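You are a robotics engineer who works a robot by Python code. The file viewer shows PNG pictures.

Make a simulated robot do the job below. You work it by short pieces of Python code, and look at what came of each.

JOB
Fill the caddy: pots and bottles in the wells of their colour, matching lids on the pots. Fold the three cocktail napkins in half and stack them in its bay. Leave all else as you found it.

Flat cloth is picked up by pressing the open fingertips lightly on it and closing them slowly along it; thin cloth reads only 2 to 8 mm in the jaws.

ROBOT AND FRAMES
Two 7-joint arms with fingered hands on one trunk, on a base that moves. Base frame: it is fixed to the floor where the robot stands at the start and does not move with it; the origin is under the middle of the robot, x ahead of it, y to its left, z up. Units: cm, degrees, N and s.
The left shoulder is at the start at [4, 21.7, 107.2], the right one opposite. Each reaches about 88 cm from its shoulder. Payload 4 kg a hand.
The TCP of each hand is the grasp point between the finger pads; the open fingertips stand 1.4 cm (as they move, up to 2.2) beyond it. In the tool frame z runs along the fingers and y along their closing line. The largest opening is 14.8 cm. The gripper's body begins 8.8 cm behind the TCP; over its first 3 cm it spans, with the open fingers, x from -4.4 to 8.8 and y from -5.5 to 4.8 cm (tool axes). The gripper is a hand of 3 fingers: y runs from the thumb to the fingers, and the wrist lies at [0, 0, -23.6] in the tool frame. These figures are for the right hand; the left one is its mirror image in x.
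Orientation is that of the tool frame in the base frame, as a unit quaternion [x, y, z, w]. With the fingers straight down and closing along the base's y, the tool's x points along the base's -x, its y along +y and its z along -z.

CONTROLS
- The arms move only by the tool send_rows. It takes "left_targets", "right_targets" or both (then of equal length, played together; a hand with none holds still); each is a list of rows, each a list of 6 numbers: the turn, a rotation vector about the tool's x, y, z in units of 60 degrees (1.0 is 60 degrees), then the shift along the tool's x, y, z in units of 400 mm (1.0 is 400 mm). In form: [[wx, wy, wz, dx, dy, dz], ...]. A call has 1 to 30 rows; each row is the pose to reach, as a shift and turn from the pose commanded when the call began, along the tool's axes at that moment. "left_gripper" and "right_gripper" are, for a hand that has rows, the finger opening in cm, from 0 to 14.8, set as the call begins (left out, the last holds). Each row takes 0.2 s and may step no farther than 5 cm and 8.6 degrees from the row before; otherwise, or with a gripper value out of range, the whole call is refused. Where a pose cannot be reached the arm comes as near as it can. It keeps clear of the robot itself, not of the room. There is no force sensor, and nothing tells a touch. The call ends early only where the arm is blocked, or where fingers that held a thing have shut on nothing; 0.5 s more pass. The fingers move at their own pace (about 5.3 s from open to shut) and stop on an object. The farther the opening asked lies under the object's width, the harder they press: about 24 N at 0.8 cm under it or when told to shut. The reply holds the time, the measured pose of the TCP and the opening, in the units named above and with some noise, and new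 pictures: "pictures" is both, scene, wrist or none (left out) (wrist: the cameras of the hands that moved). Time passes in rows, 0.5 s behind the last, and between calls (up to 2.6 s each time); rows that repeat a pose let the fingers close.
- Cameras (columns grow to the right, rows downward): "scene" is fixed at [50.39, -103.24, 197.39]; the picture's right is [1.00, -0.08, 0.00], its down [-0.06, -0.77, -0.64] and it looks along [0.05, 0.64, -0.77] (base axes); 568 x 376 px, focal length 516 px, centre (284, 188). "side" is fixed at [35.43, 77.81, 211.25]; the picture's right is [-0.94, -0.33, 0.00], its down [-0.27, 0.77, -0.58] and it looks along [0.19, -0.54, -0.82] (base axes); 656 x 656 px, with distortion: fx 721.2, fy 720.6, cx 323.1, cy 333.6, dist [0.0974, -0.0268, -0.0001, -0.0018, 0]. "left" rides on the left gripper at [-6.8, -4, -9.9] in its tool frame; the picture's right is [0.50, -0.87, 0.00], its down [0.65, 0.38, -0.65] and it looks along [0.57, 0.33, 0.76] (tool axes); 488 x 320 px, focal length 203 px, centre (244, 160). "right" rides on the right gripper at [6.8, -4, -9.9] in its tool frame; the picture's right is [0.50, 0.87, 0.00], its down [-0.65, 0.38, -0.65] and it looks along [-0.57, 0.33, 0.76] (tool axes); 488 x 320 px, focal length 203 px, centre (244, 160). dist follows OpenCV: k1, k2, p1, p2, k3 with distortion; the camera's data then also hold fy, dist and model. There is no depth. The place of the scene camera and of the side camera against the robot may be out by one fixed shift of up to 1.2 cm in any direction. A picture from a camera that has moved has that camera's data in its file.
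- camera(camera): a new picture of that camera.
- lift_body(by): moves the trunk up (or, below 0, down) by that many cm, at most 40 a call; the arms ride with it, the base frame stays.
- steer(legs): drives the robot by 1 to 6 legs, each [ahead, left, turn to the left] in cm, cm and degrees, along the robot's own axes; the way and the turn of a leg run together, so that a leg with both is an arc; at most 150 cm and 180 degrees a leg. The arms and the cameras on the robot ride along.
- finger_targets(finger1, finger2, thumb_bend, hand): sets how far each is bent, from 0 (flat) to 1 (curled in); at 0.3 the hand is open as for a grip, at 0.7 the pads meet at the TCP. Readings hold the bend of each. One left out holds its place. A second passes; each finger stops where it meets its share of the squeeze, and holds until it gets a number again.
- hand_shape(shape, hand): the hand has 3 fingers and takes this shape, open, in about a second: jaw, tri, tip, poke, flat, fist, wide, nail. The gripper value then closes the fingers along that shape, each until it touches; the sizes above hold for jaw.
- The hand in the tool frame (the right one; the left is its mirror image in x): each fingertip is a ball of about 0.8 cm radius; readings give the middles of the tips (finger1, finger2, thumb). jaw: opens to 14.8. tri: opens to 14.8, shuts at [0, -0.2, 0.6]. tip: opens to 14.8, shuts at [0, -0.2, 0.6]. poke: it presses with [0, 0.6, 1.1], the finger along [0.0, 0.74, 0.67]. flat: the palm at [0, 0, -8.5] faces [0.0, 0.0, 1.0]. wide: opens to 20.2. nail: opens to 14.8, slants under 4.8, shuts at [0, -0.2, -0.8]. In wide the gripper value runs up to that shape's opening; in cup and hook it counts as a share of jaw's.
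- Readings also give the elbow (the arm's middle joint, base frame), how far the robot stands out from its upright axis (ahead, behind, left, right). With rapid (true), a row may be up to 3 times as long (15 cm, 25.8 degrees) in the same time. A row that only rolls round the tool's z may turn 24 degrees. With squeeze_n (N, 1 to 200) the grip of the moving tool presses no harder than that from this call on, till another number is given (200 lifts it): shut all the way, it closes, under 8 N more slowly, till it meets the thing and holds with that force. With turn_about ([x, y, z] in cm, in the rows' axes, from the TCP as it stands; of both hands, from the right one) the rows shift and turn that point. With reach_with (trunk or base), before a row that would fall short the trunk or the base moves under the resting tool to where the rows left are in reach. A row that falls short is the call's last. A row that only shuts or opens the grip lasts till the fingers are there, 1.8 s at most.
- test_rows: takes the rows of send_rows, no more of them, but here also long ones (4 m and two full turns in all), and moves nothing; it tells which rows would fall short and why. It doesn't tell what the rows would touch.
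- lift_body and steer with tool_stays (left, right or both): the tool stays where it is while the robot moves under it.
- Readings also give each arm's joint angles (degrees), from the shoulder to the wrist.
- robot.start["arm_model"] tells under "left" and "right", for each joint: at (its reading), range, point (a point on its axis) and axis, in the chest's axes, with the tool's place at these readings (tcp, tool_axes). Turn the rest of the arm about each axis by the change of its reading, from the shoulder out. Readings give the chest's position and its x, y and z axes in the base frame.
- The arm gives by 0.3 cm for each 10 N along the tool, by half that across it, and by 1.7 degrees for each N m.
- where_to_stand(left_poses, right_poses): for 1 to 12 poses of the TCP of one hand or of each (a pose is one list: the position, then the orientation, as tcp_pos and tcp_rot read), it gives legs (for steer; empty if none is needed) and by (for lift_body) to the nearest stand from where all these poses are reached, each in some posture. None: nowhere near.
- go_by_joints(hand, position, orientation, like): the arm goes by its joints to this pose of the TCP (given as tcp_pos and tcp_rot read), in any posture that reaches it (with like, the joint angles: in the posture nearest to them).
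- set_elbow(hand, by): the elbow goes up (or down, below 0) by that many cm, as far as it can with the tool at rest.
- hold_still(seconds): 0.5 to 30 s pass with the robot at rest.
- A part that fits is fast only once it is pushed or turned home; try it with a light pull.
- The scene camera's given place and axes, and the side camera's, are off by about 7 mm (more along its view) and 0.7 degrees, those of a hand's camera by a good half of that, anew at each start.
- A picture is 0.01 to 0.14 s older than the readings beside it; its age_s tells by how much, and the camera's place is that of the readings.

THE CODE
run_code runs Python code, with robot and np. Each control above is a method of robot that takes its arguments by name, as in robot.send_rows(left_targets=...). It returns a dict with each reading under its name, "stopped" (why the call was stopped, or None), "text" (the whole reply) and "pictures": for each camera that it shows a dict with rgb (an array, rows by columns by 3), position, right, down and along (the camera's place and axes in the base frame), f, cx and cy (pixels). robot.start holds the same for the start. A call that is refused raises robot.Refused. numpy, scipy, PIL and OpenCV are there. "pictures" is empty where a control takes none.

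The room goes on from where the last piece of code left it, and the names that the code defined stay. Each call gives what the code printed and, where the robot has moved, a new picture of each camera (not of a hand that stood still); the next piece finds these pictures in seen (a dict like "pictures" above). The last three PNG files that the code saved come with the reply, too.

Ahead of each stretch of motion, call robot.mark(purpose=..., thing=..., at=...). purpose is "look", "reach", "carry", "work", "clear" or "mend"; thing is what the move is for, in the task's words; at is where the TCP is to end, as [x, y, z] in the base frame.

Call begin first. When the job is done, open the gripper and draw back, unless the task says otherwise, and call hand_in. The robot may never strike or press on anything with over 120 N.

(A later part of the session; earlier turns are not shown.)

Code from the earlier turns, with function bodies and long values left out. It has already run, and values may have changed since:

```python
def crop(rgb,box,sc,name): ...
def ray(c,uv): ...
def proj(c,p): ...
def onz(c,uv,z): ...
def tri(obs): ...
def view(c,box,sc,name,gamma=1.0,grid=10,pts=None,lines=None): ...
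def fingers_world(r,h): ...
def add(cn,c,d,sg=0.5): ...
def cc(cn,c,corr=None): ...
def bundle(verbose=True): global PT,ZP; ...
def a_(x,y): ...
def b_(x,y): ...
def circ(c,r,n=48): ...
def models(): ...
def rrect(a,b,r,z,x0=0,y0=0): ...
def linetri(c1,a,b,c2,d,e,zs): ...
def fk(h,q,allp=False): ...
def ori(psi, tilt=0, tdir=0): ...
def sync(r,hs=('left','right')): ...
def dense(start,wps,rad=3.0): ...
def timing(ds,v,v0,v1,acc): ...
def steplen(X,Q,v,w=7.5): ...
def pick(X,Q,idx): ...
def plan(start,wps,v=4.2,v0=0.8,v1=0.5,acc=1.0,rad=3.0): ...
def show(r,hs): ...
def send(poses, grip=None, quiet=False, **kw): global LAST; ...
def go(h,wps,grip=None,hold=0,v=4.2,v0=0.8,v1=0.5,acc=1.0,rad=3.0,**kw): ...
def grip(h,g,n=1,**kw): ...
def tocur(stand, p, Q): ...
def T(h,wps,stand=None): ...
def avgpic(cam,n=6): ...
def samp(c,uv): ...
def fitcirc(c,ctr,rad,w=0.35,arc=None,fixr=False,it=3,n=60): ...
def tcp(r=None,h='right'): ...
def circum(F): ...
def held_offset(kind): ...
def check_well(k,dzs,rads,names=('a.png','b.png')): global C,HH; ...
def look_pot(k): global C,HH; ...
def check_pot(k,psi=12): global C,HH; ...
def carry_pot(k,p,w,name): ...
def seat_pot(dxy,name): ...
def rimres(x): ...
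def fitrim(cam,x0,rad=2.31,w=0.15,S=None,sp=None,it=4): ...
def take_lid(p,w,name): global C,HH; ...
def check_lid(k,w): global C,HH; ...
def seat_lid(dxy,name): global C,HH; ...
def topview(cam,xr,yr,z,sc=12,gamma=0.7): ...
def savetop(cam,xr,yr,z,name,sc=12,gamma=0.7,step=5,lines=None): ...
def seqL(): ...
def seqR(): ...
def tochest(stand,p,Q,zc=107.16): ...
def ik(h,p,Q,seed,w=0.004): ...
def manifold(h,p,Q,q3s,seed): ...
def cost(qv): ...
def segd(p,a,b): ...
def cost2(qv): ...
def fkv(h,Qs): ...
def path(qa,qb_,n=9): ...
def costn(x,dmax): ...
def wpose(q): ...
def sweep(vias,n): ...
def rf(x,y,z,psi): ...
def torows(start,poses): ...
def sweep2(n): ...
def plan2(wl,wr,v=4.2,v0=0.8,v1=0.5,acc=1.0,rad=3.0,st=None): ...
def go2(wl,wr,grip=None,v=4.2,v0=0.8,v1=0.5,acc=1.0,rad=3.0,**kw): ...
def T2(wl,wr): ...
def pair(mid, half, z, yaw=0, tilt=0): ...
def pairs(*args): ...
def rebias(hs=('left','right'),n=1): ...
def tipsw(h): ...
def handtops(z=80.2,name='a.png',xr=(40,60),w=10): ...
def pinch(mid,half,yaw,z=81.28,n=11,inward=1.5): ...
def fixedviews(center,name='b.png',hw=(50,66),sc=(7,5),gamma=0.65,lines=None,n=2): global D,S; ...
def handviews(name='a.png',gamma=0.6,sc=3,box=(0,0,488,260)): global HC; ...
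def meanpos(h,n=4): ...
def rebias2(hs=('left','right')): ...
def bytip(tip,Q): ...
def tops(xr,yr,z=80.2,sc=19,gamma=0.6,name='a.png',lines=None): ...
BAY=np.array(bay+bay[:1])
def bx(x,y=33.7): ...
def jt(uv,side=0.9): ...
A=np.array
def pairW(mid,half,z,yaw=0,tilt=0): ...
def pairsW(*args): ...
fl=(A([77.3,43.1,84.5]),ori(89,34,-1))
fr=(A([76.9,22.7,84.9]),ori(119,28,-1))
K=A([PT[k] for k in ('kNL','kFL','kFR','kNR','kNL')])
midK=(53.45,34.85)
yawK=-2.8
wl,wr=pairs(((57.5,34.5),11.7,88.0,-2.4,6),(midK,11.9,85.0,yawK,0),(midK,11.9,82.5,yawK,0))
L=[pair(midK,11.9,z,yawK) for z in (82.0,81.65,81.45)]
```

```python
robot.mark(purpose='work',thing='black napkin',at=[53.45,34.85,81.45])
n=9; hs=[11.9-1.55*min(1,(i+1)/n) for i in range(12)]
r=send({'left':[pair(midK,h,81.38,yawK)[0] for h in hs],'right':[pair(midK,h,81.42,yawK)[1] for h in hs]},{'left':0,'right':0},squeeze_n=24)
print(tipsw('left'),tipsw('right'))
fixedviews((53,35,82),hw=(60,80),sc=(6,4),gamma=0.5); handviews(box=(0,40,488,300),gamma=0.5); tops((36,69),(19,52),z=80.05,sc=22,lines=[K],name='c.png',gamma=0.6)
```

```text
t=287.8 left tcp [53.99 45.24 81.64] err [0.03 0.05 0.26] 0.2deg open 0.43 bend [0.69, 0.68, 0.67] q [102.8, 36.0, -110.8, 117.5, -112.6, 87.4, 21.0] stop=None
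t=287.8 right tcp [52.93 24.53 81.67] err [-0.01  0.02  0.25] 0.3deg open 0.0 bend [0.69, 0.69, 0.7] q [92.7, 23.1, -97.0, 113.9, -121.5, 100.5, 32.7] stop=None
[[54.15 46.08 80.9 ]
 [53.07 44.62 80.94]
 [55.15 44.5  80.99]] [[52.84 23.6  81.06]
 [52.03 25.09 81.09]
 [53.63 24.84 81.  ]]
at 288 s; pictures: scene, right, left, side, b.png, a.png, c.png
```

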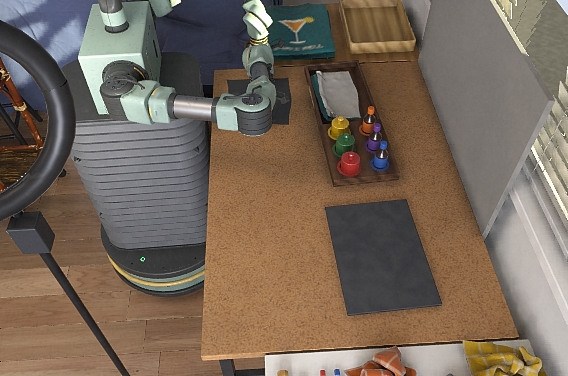

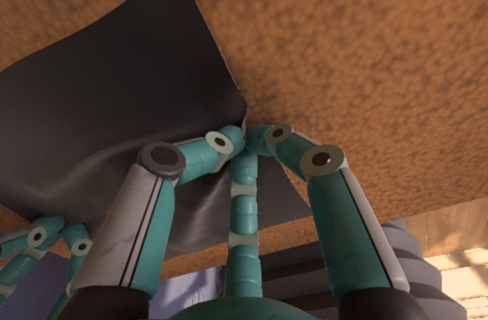

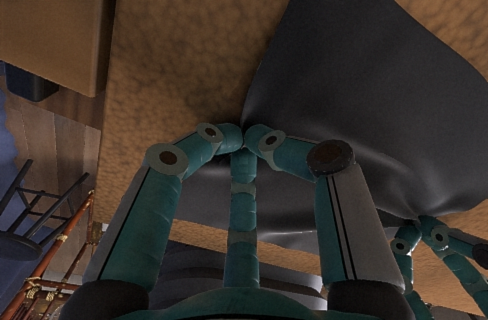

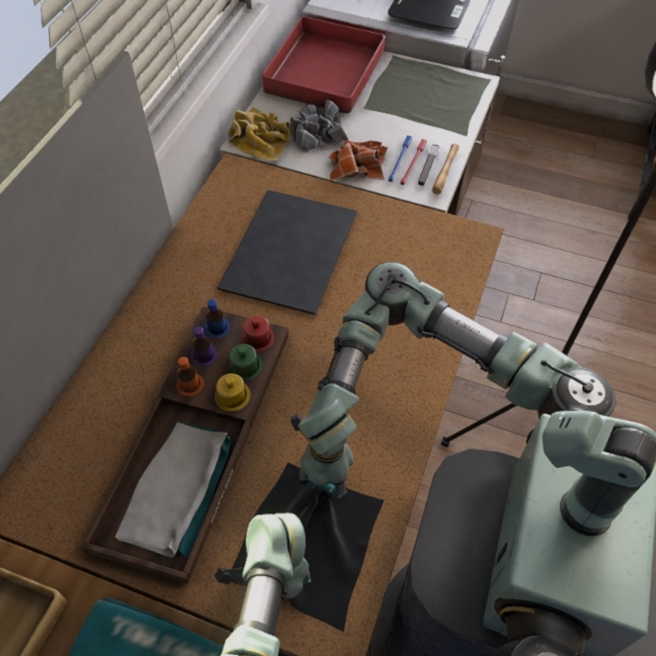

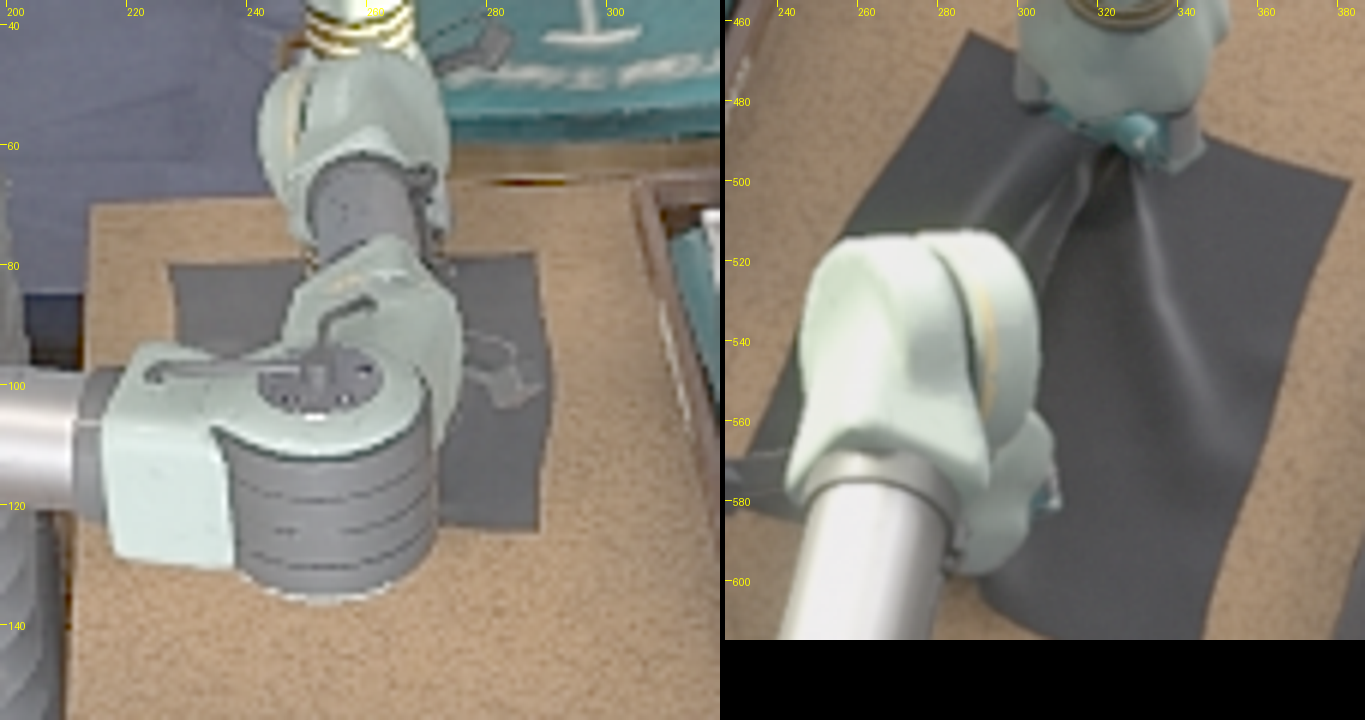

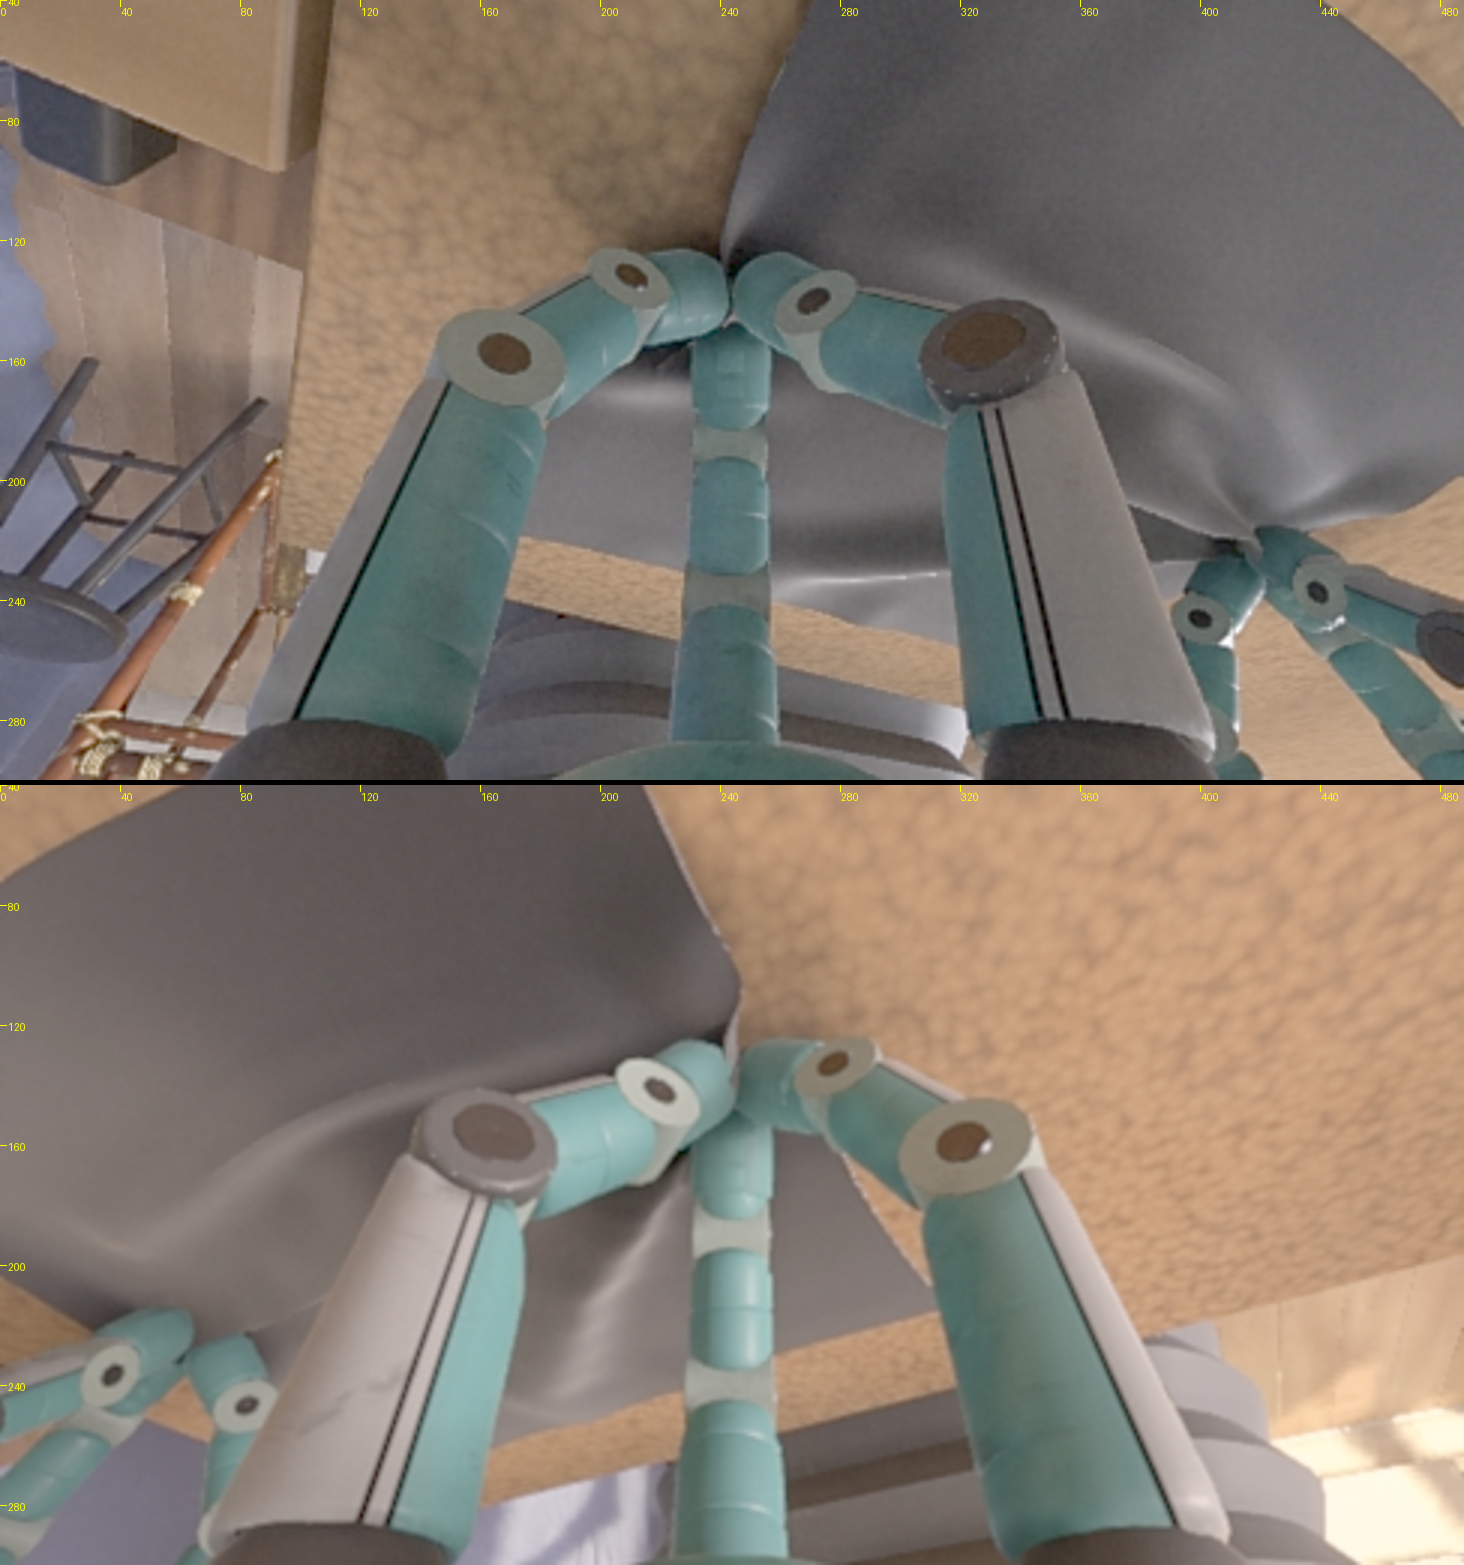

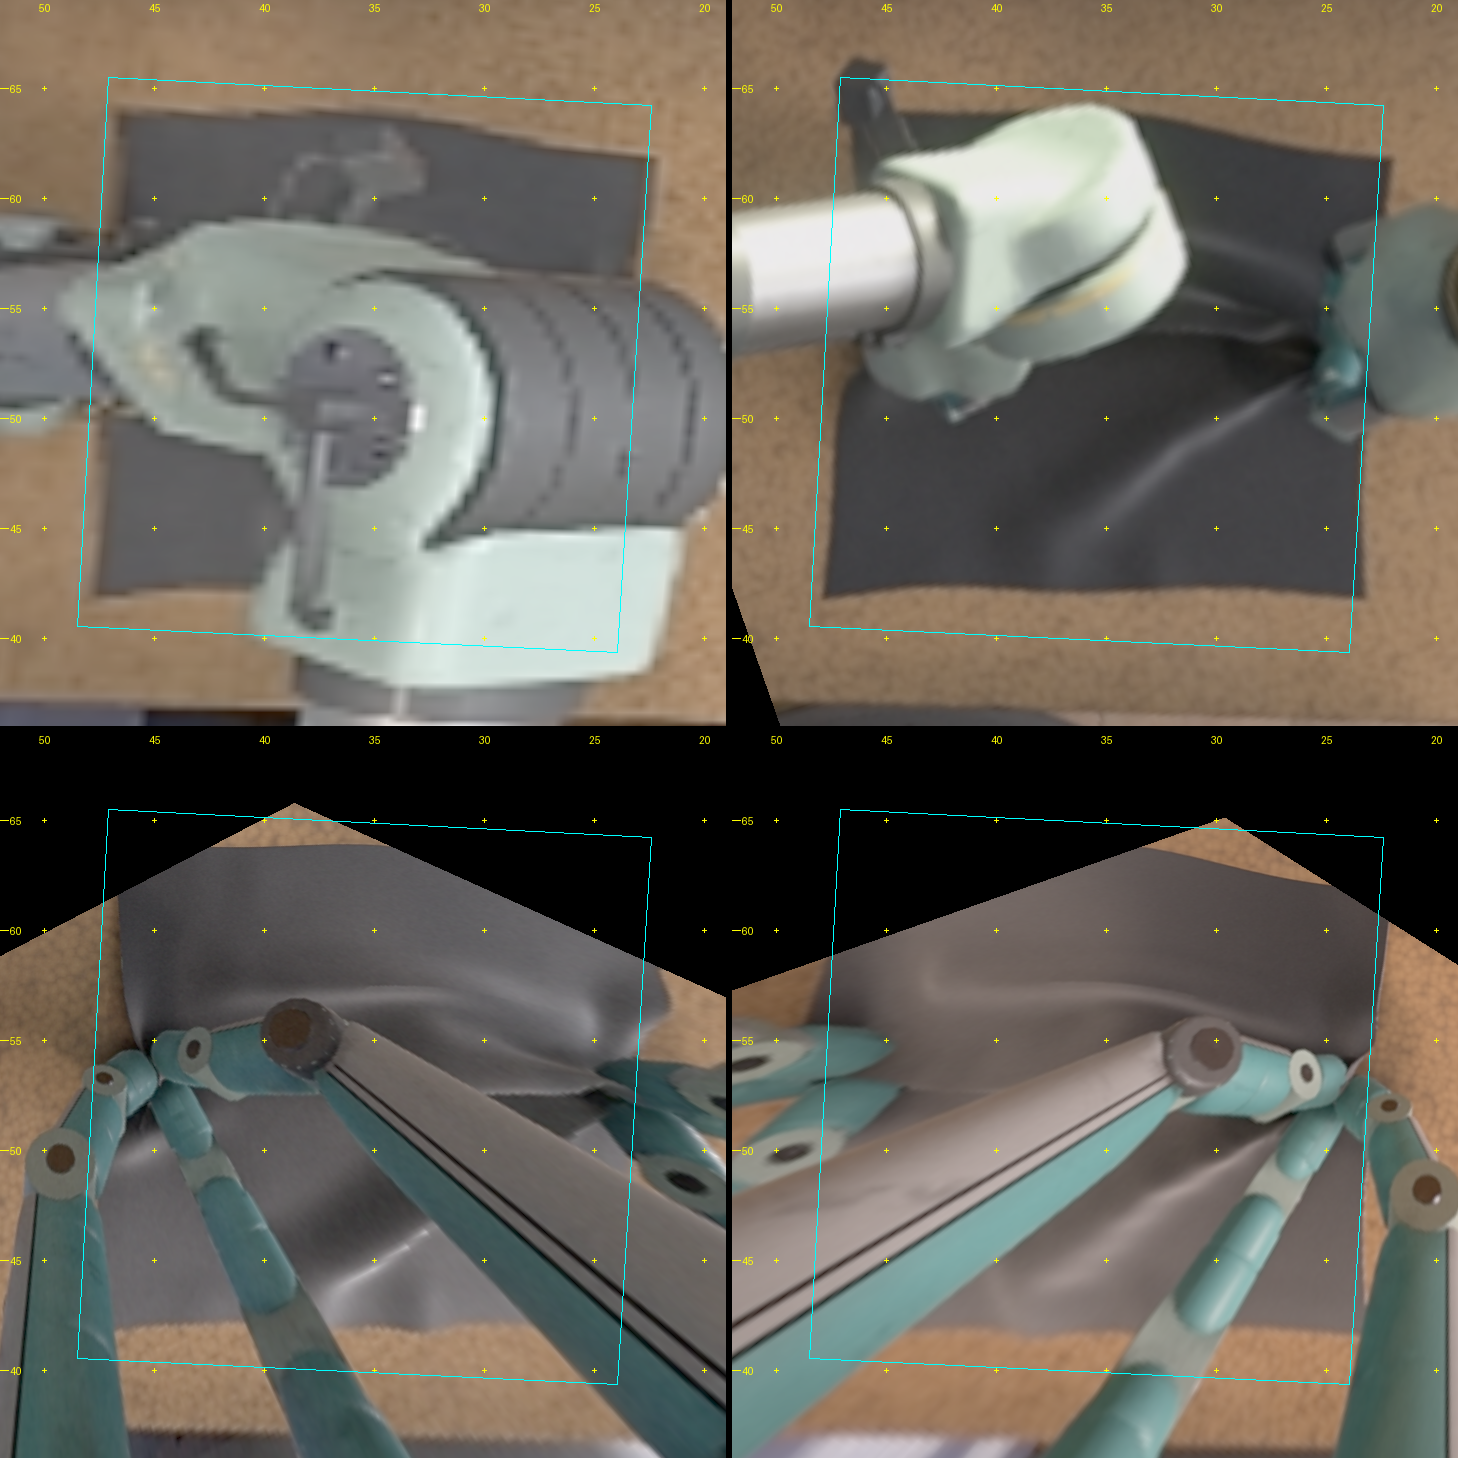

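```python
HK=10.6
robot.mark(purpose='work',thing='black napkin',at=[55,34.5,96])
wl,wr=pairs((midK,10.4,84.5,yawK,0),(midK,10.5,90,yawK,0),((55,34.6),HK,96.5,-2.0,3))
r=go2(wl,wr,v=1.8,v0=0.4,v1=0.8,acc=0.2,rad=3)
print(tipsw('left'),tipsw('right'))
fixedviews((55,35,90),hw=(60,80),sc=(6,4),gamma=0.5); handviews(box=(0,40,488,300),gamma=0.5)
```

```text
t=291.4 left tcp [55.37 45.14 96.52] err [ 0.   -0.05  0.02] 0.3deg open 0.49 bend [0.7, 0.69, 0.67] q [119.1, 36.0, -104.3, 112.6, -101.1, 100.5, 9.8] stop=None
t=291.4 right tcp [54.57 23.99 96.48] err [-0.06 -0.02 -0.02] 0.3deg open 0.05 bend [0.69, 0.7, 0.7] q [109.6, 23.4, -90.8, 108.9, -109.9, 110.7, 22.0] stop=None
[[55.43 45.86 95.81]
 [54.61 44.56 95.9 ]
 [56.33 44.52 96.03]] [[54.51 23.19 95.75]
 [53.74 24.44 95.87]
 [55.3  24.31 95.85]]
at 292 s; pictures: scene, right, left, side, b.png, a.png
```

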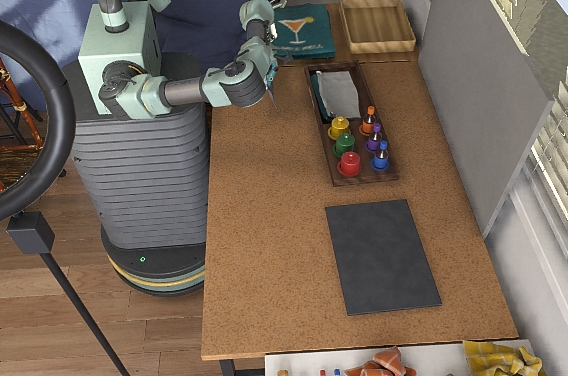

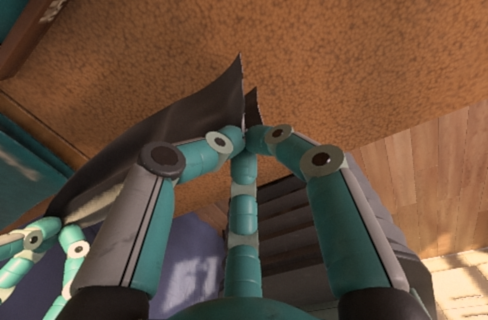

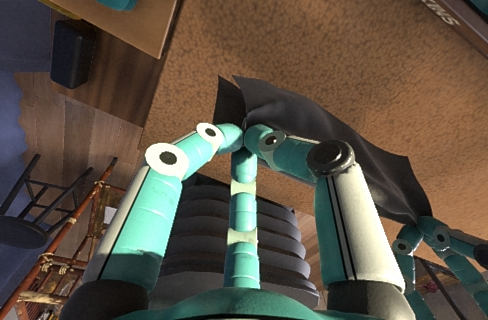

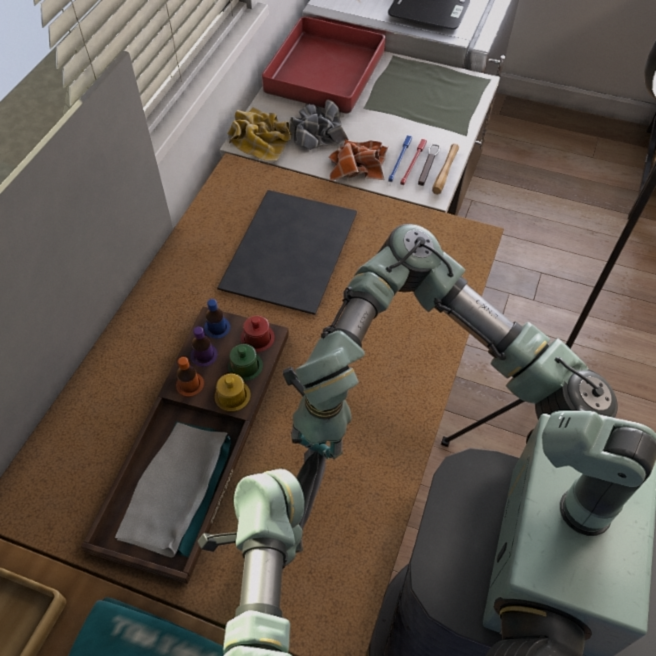

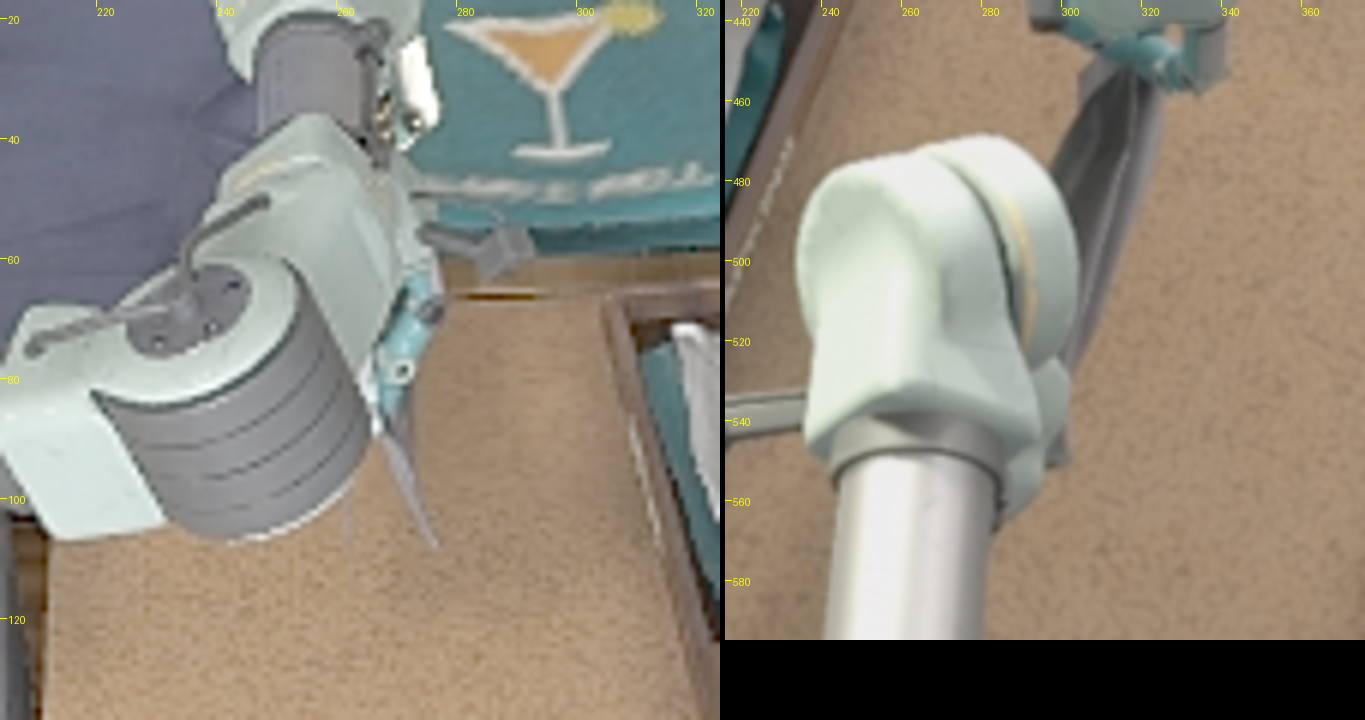

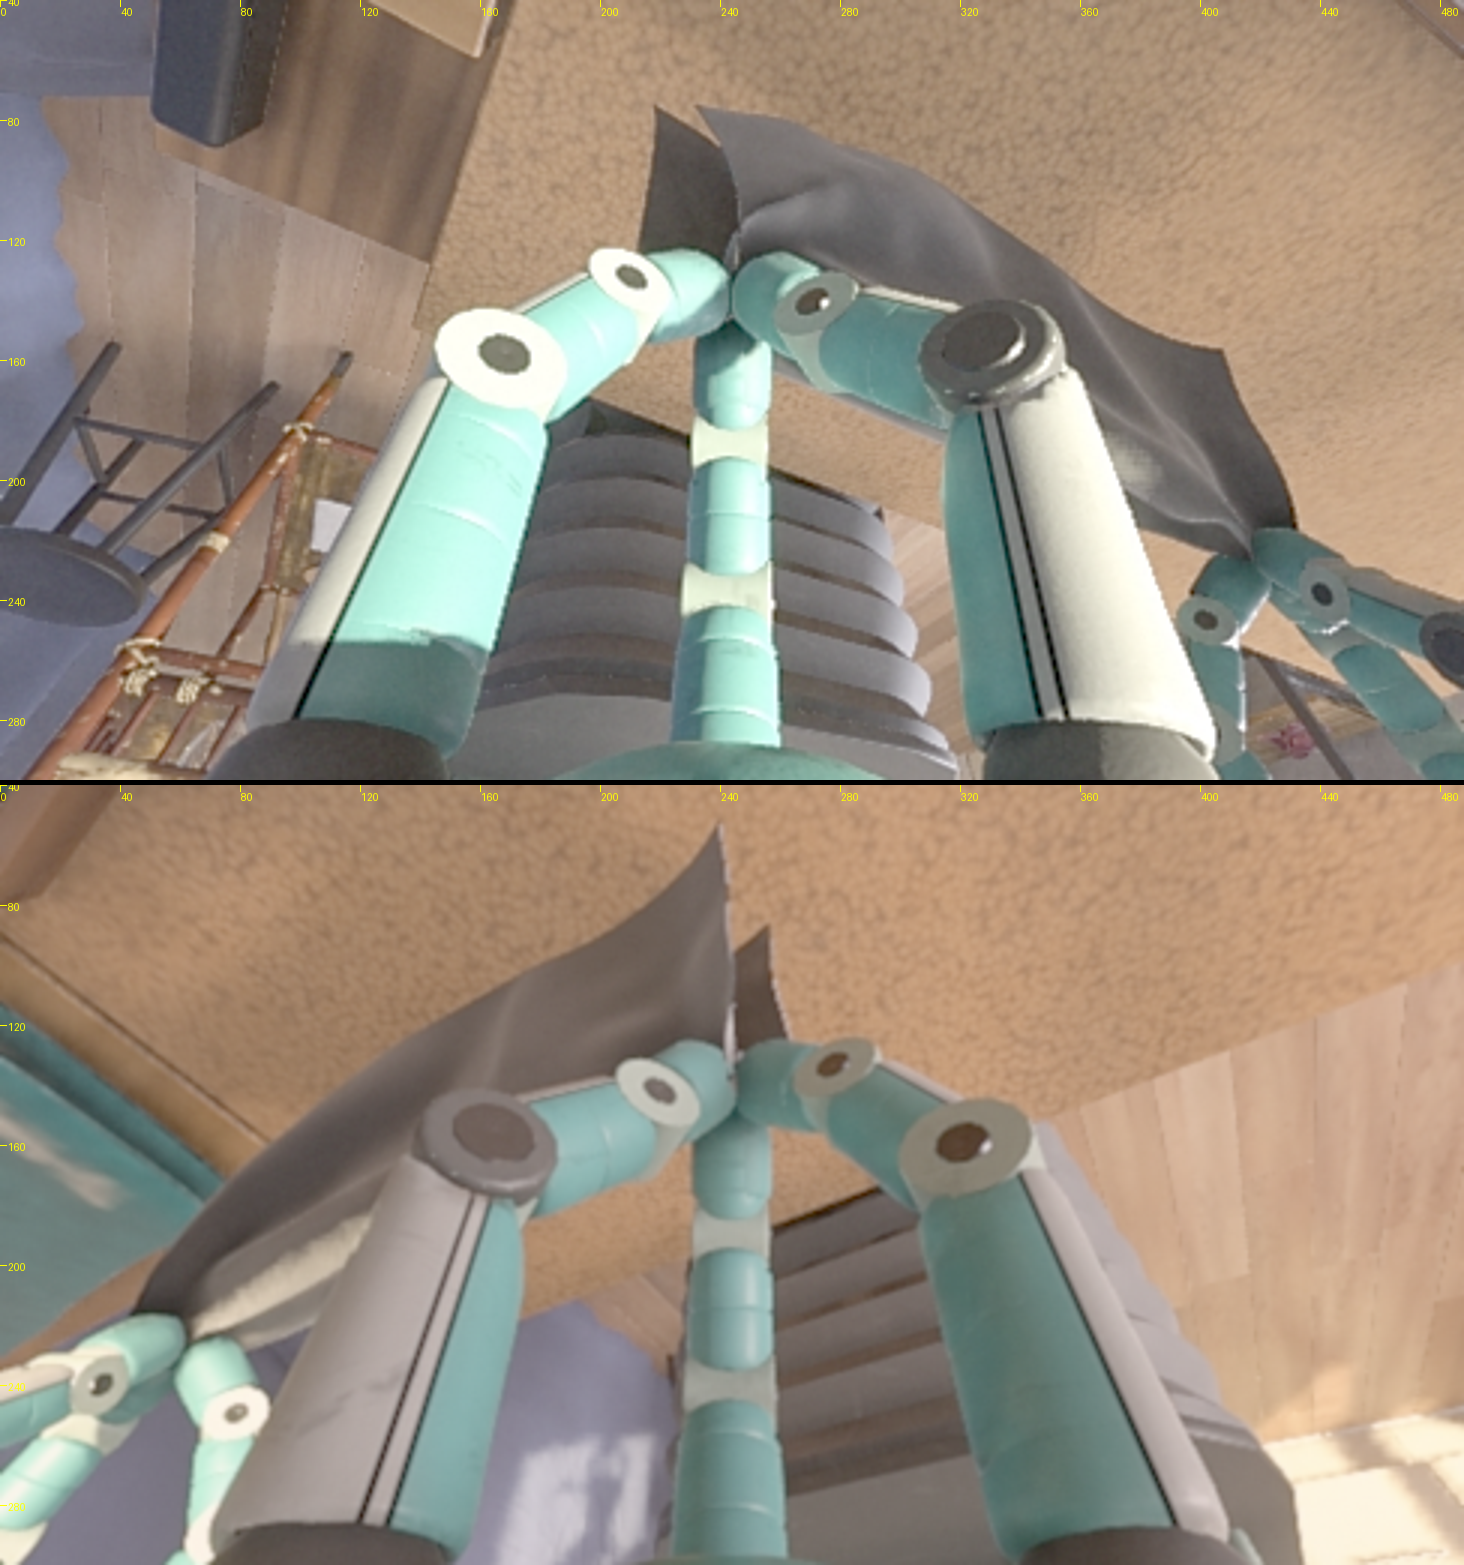

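```python
wl,wr=pairs(((65,34.4),HK,99,0,16),((82,34.3),HK,99,1.5,39),((93.3,34.5),HK,97.3,2.0,53),((93.3,34.5),HK,94.5,2.0,54))
print(T2(wl,wr))
robot.mark(purpose='carry',thing='black napkin',at=[93.3,34.5,94.5])
r=go2(wl,wr,v=2.6,v0=0.6,v1=0.5,acc=0.4,rad=3.0)
fixedviews((88,33.5,88),lines=[BAY],gamma=0.6); handviews(box=(0,40,488,320),gamma=0.5)
```

```text
every row is in reach
left fingertips at the last pose, as now bent (base frame): [[93.6, 45.9, 94.2], [93.0, 44.5, 93.5], [93.9, 44.6, 95.0]]
right fingertips at the last pose, as now bent (base frame): [[94.2, 23.0, 94.1], [93.5, 24.3, 93.6], [94.5, 24.3, 94.8]]
t=297.6 left tcp [93.03 45.14 94.53] err [0.1  0.05 0.03] 0.2deg open 0.49 bend [0.7, 0.69, 0.67] q [97.9, 17.9, -104.6, 60.1, -139.5, 56.6, 18.5] stop=None
t=297.6 right tcp [93.66 23.9  94.52] err [-0.01 -0.01  0.02] 0.2deg open 0.05 bend [0.69, 0.7, 0.7] q [93.5, 7.6, -95.2, 50.8, -143.8, 60.0, 11.3] stop=None
at 298 s; pictures: scene, right, left, side, b.png, a.png
```

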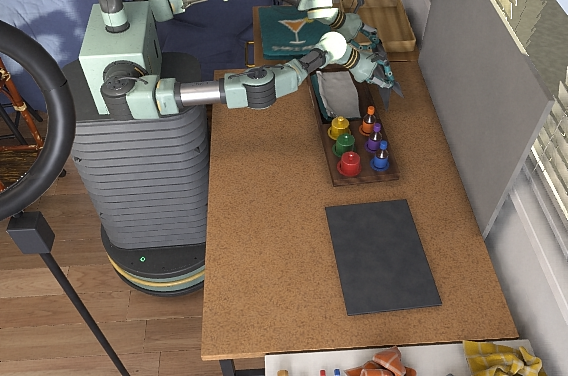

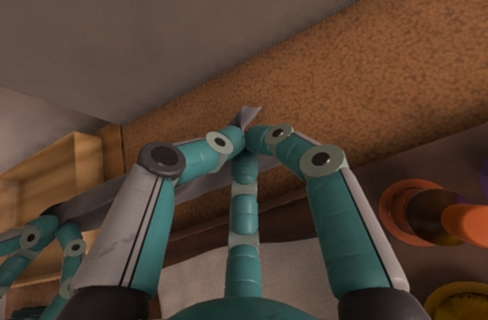

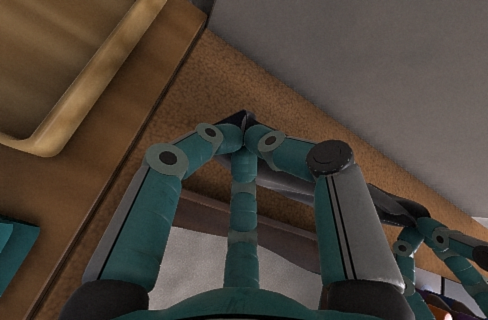

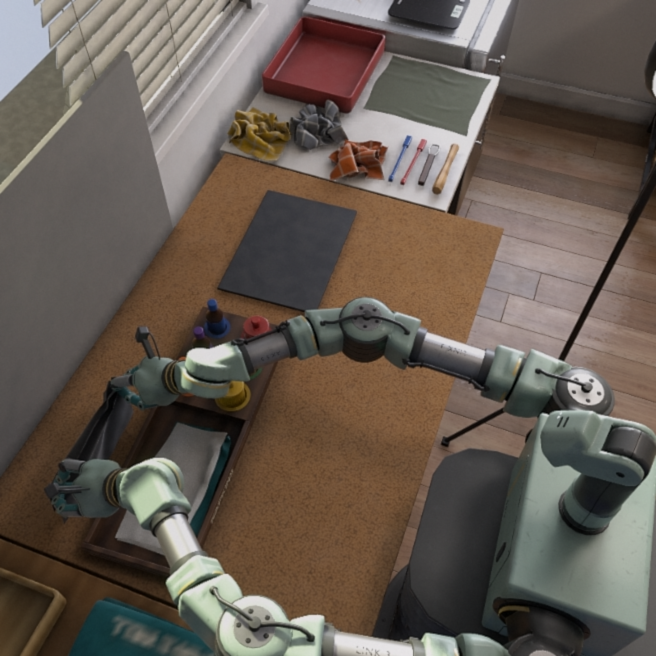

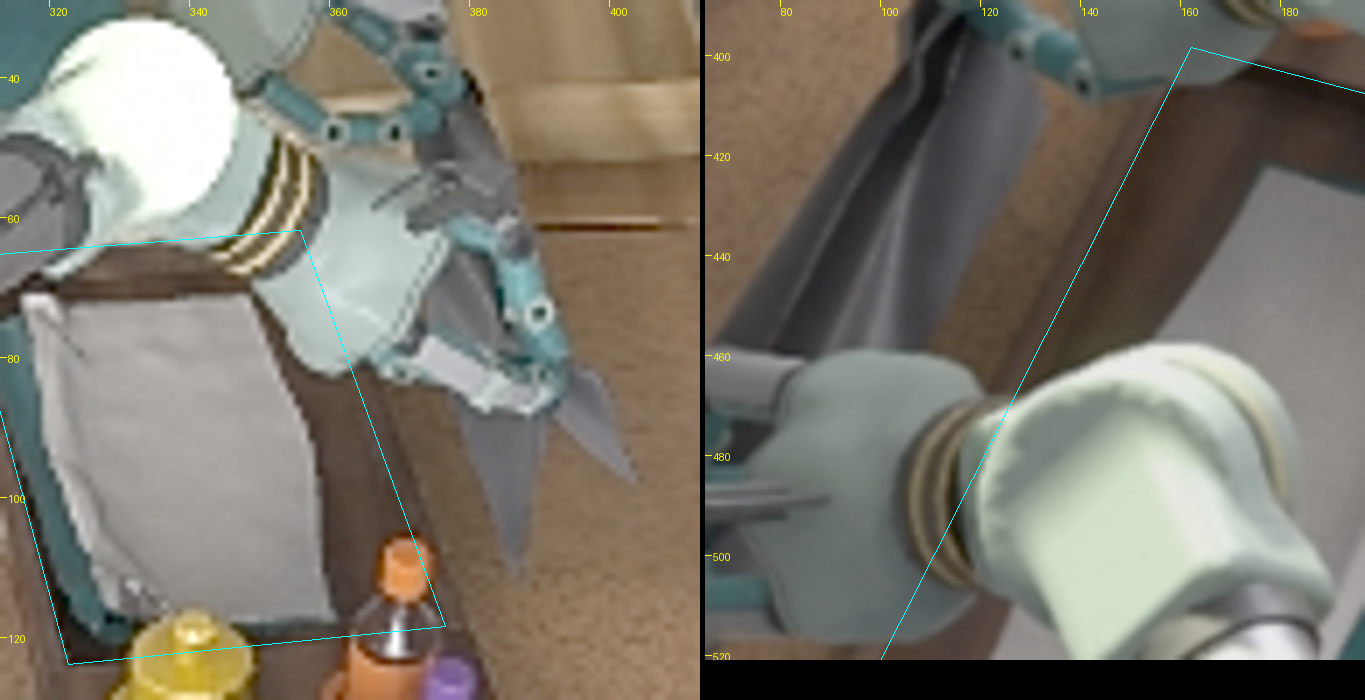

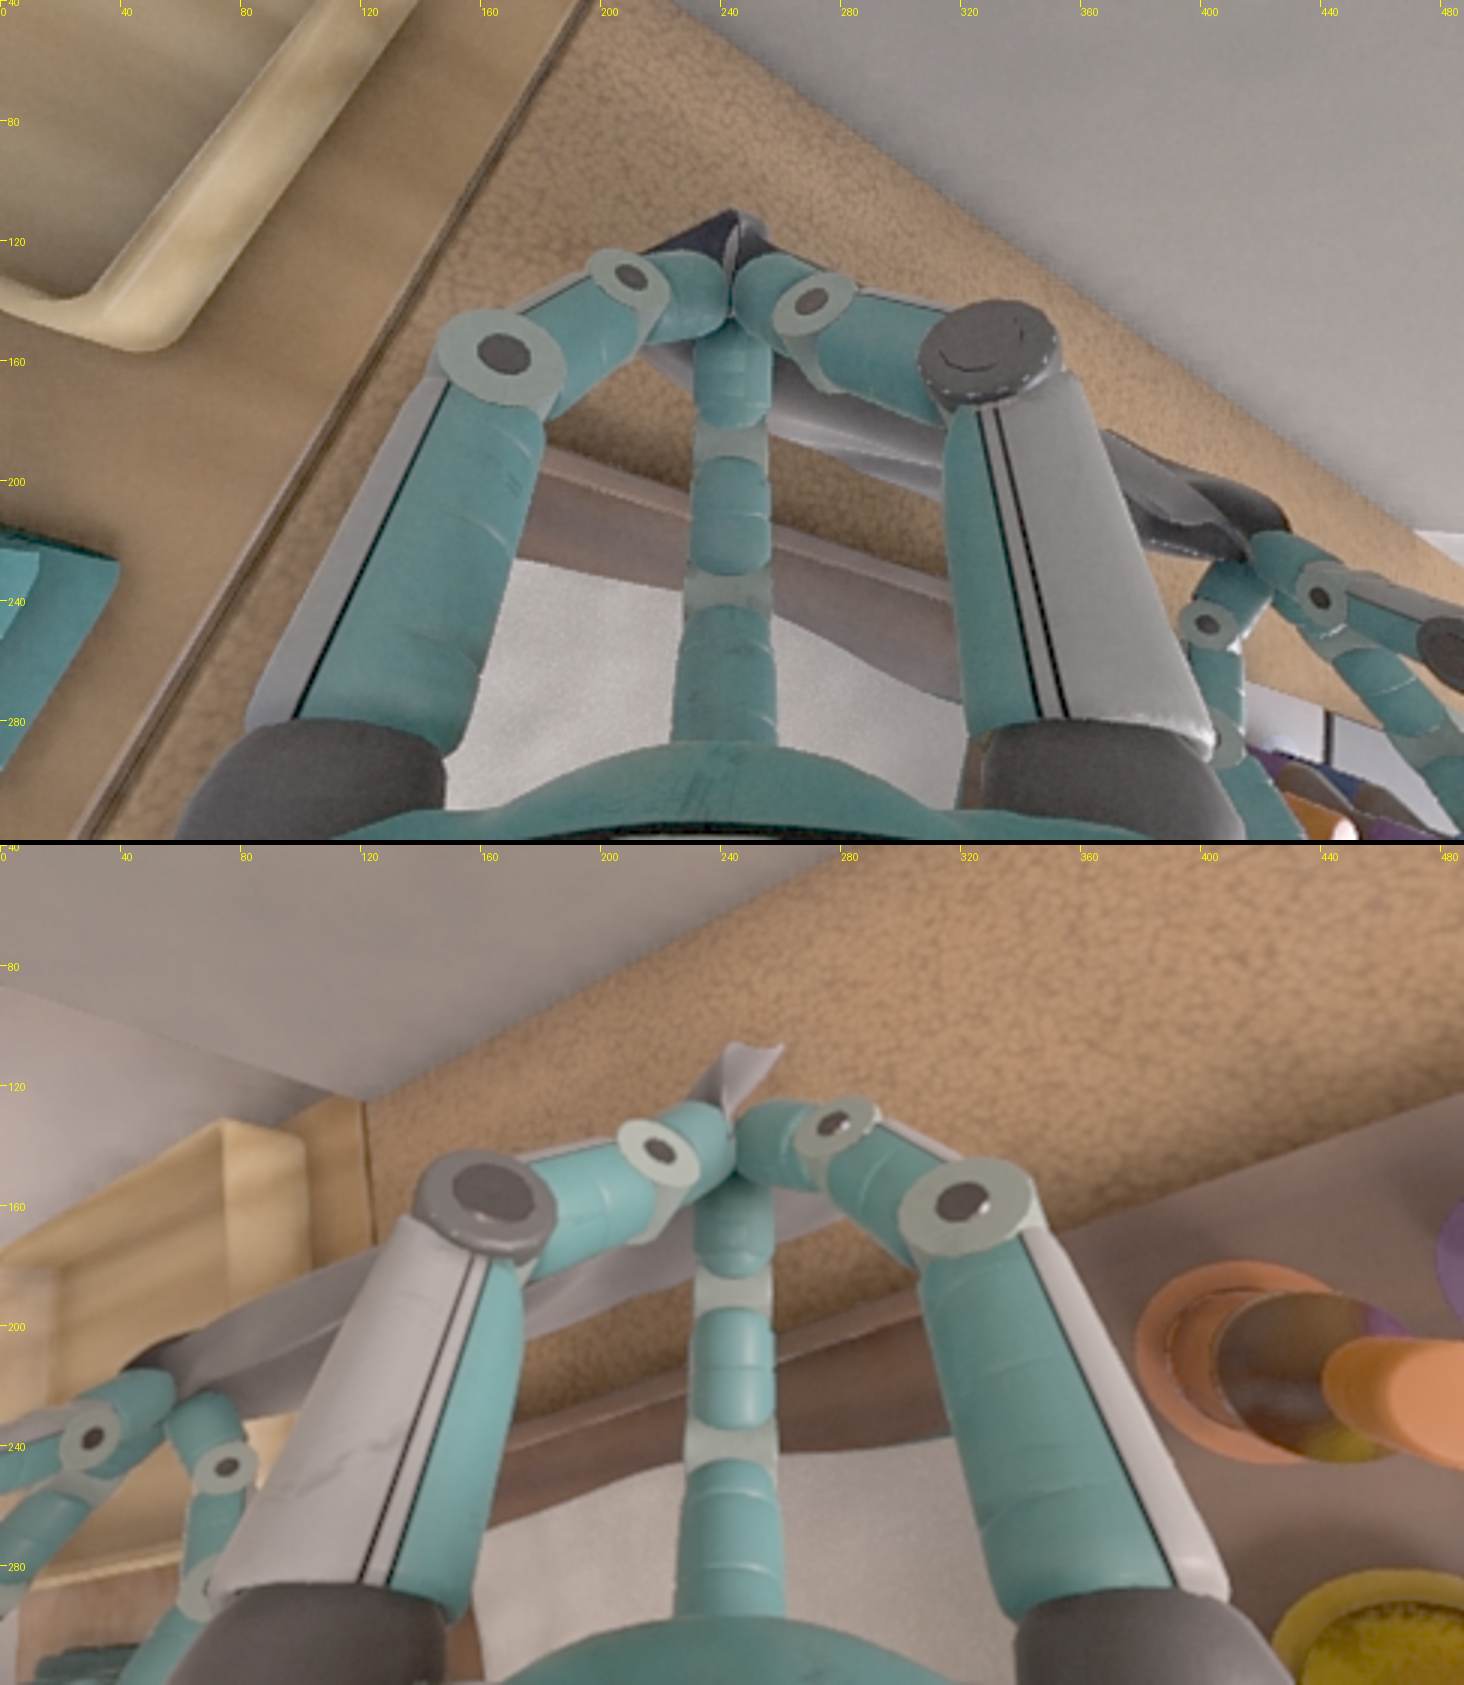

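```python
HK=10.85
wl,wr=pairs(((92.3,34.4),10.7,92.2,2,54),((89.3,34.2),10.8,89.8,1.8,52),((85,34.1),HK,88.0,1.5,45),((79.8,33.95),HK,86.6,1.2,35))
robot.mark(purpose='carry',thing='black napkin',at=[76.8,33.9,85.4])
r=go2(wl,wr,v=1.6,v0=0.6,v1=0.6,acc=0.5,rad=2.5)
fixedviews((81,33.5,83),lines=[BAY],gamma=0.6); handviews(gamma=0.5); tops((69,92),(16,51),z=82.0,sc=22,lines=[BAY],name='c.png',gamma=0.55)
```

```text
t=301.3 left tcp [79.6  44.77 86.63] err [ 0.03 -0.03  0.03] 0.1deg open 0.49 bend [0.7, 0.69, 0.67] q [100.7, 26.9, -109.6, 87.2, -133.7, 71.3, 22.1] stop=None
t=301.3 right tcp [80.03 23.08 86.68] err [ 0.   -0.02  0.08] 0.2deg open 0.05 bend [0.69, 0.7, 0.7] q [94.9, 18.5, -100.1, 81.8, -140.2, 79.7, 17.8] stop=None
at 301 s; pictures: scene, right, left, side, b.png, a.png, c.png
```

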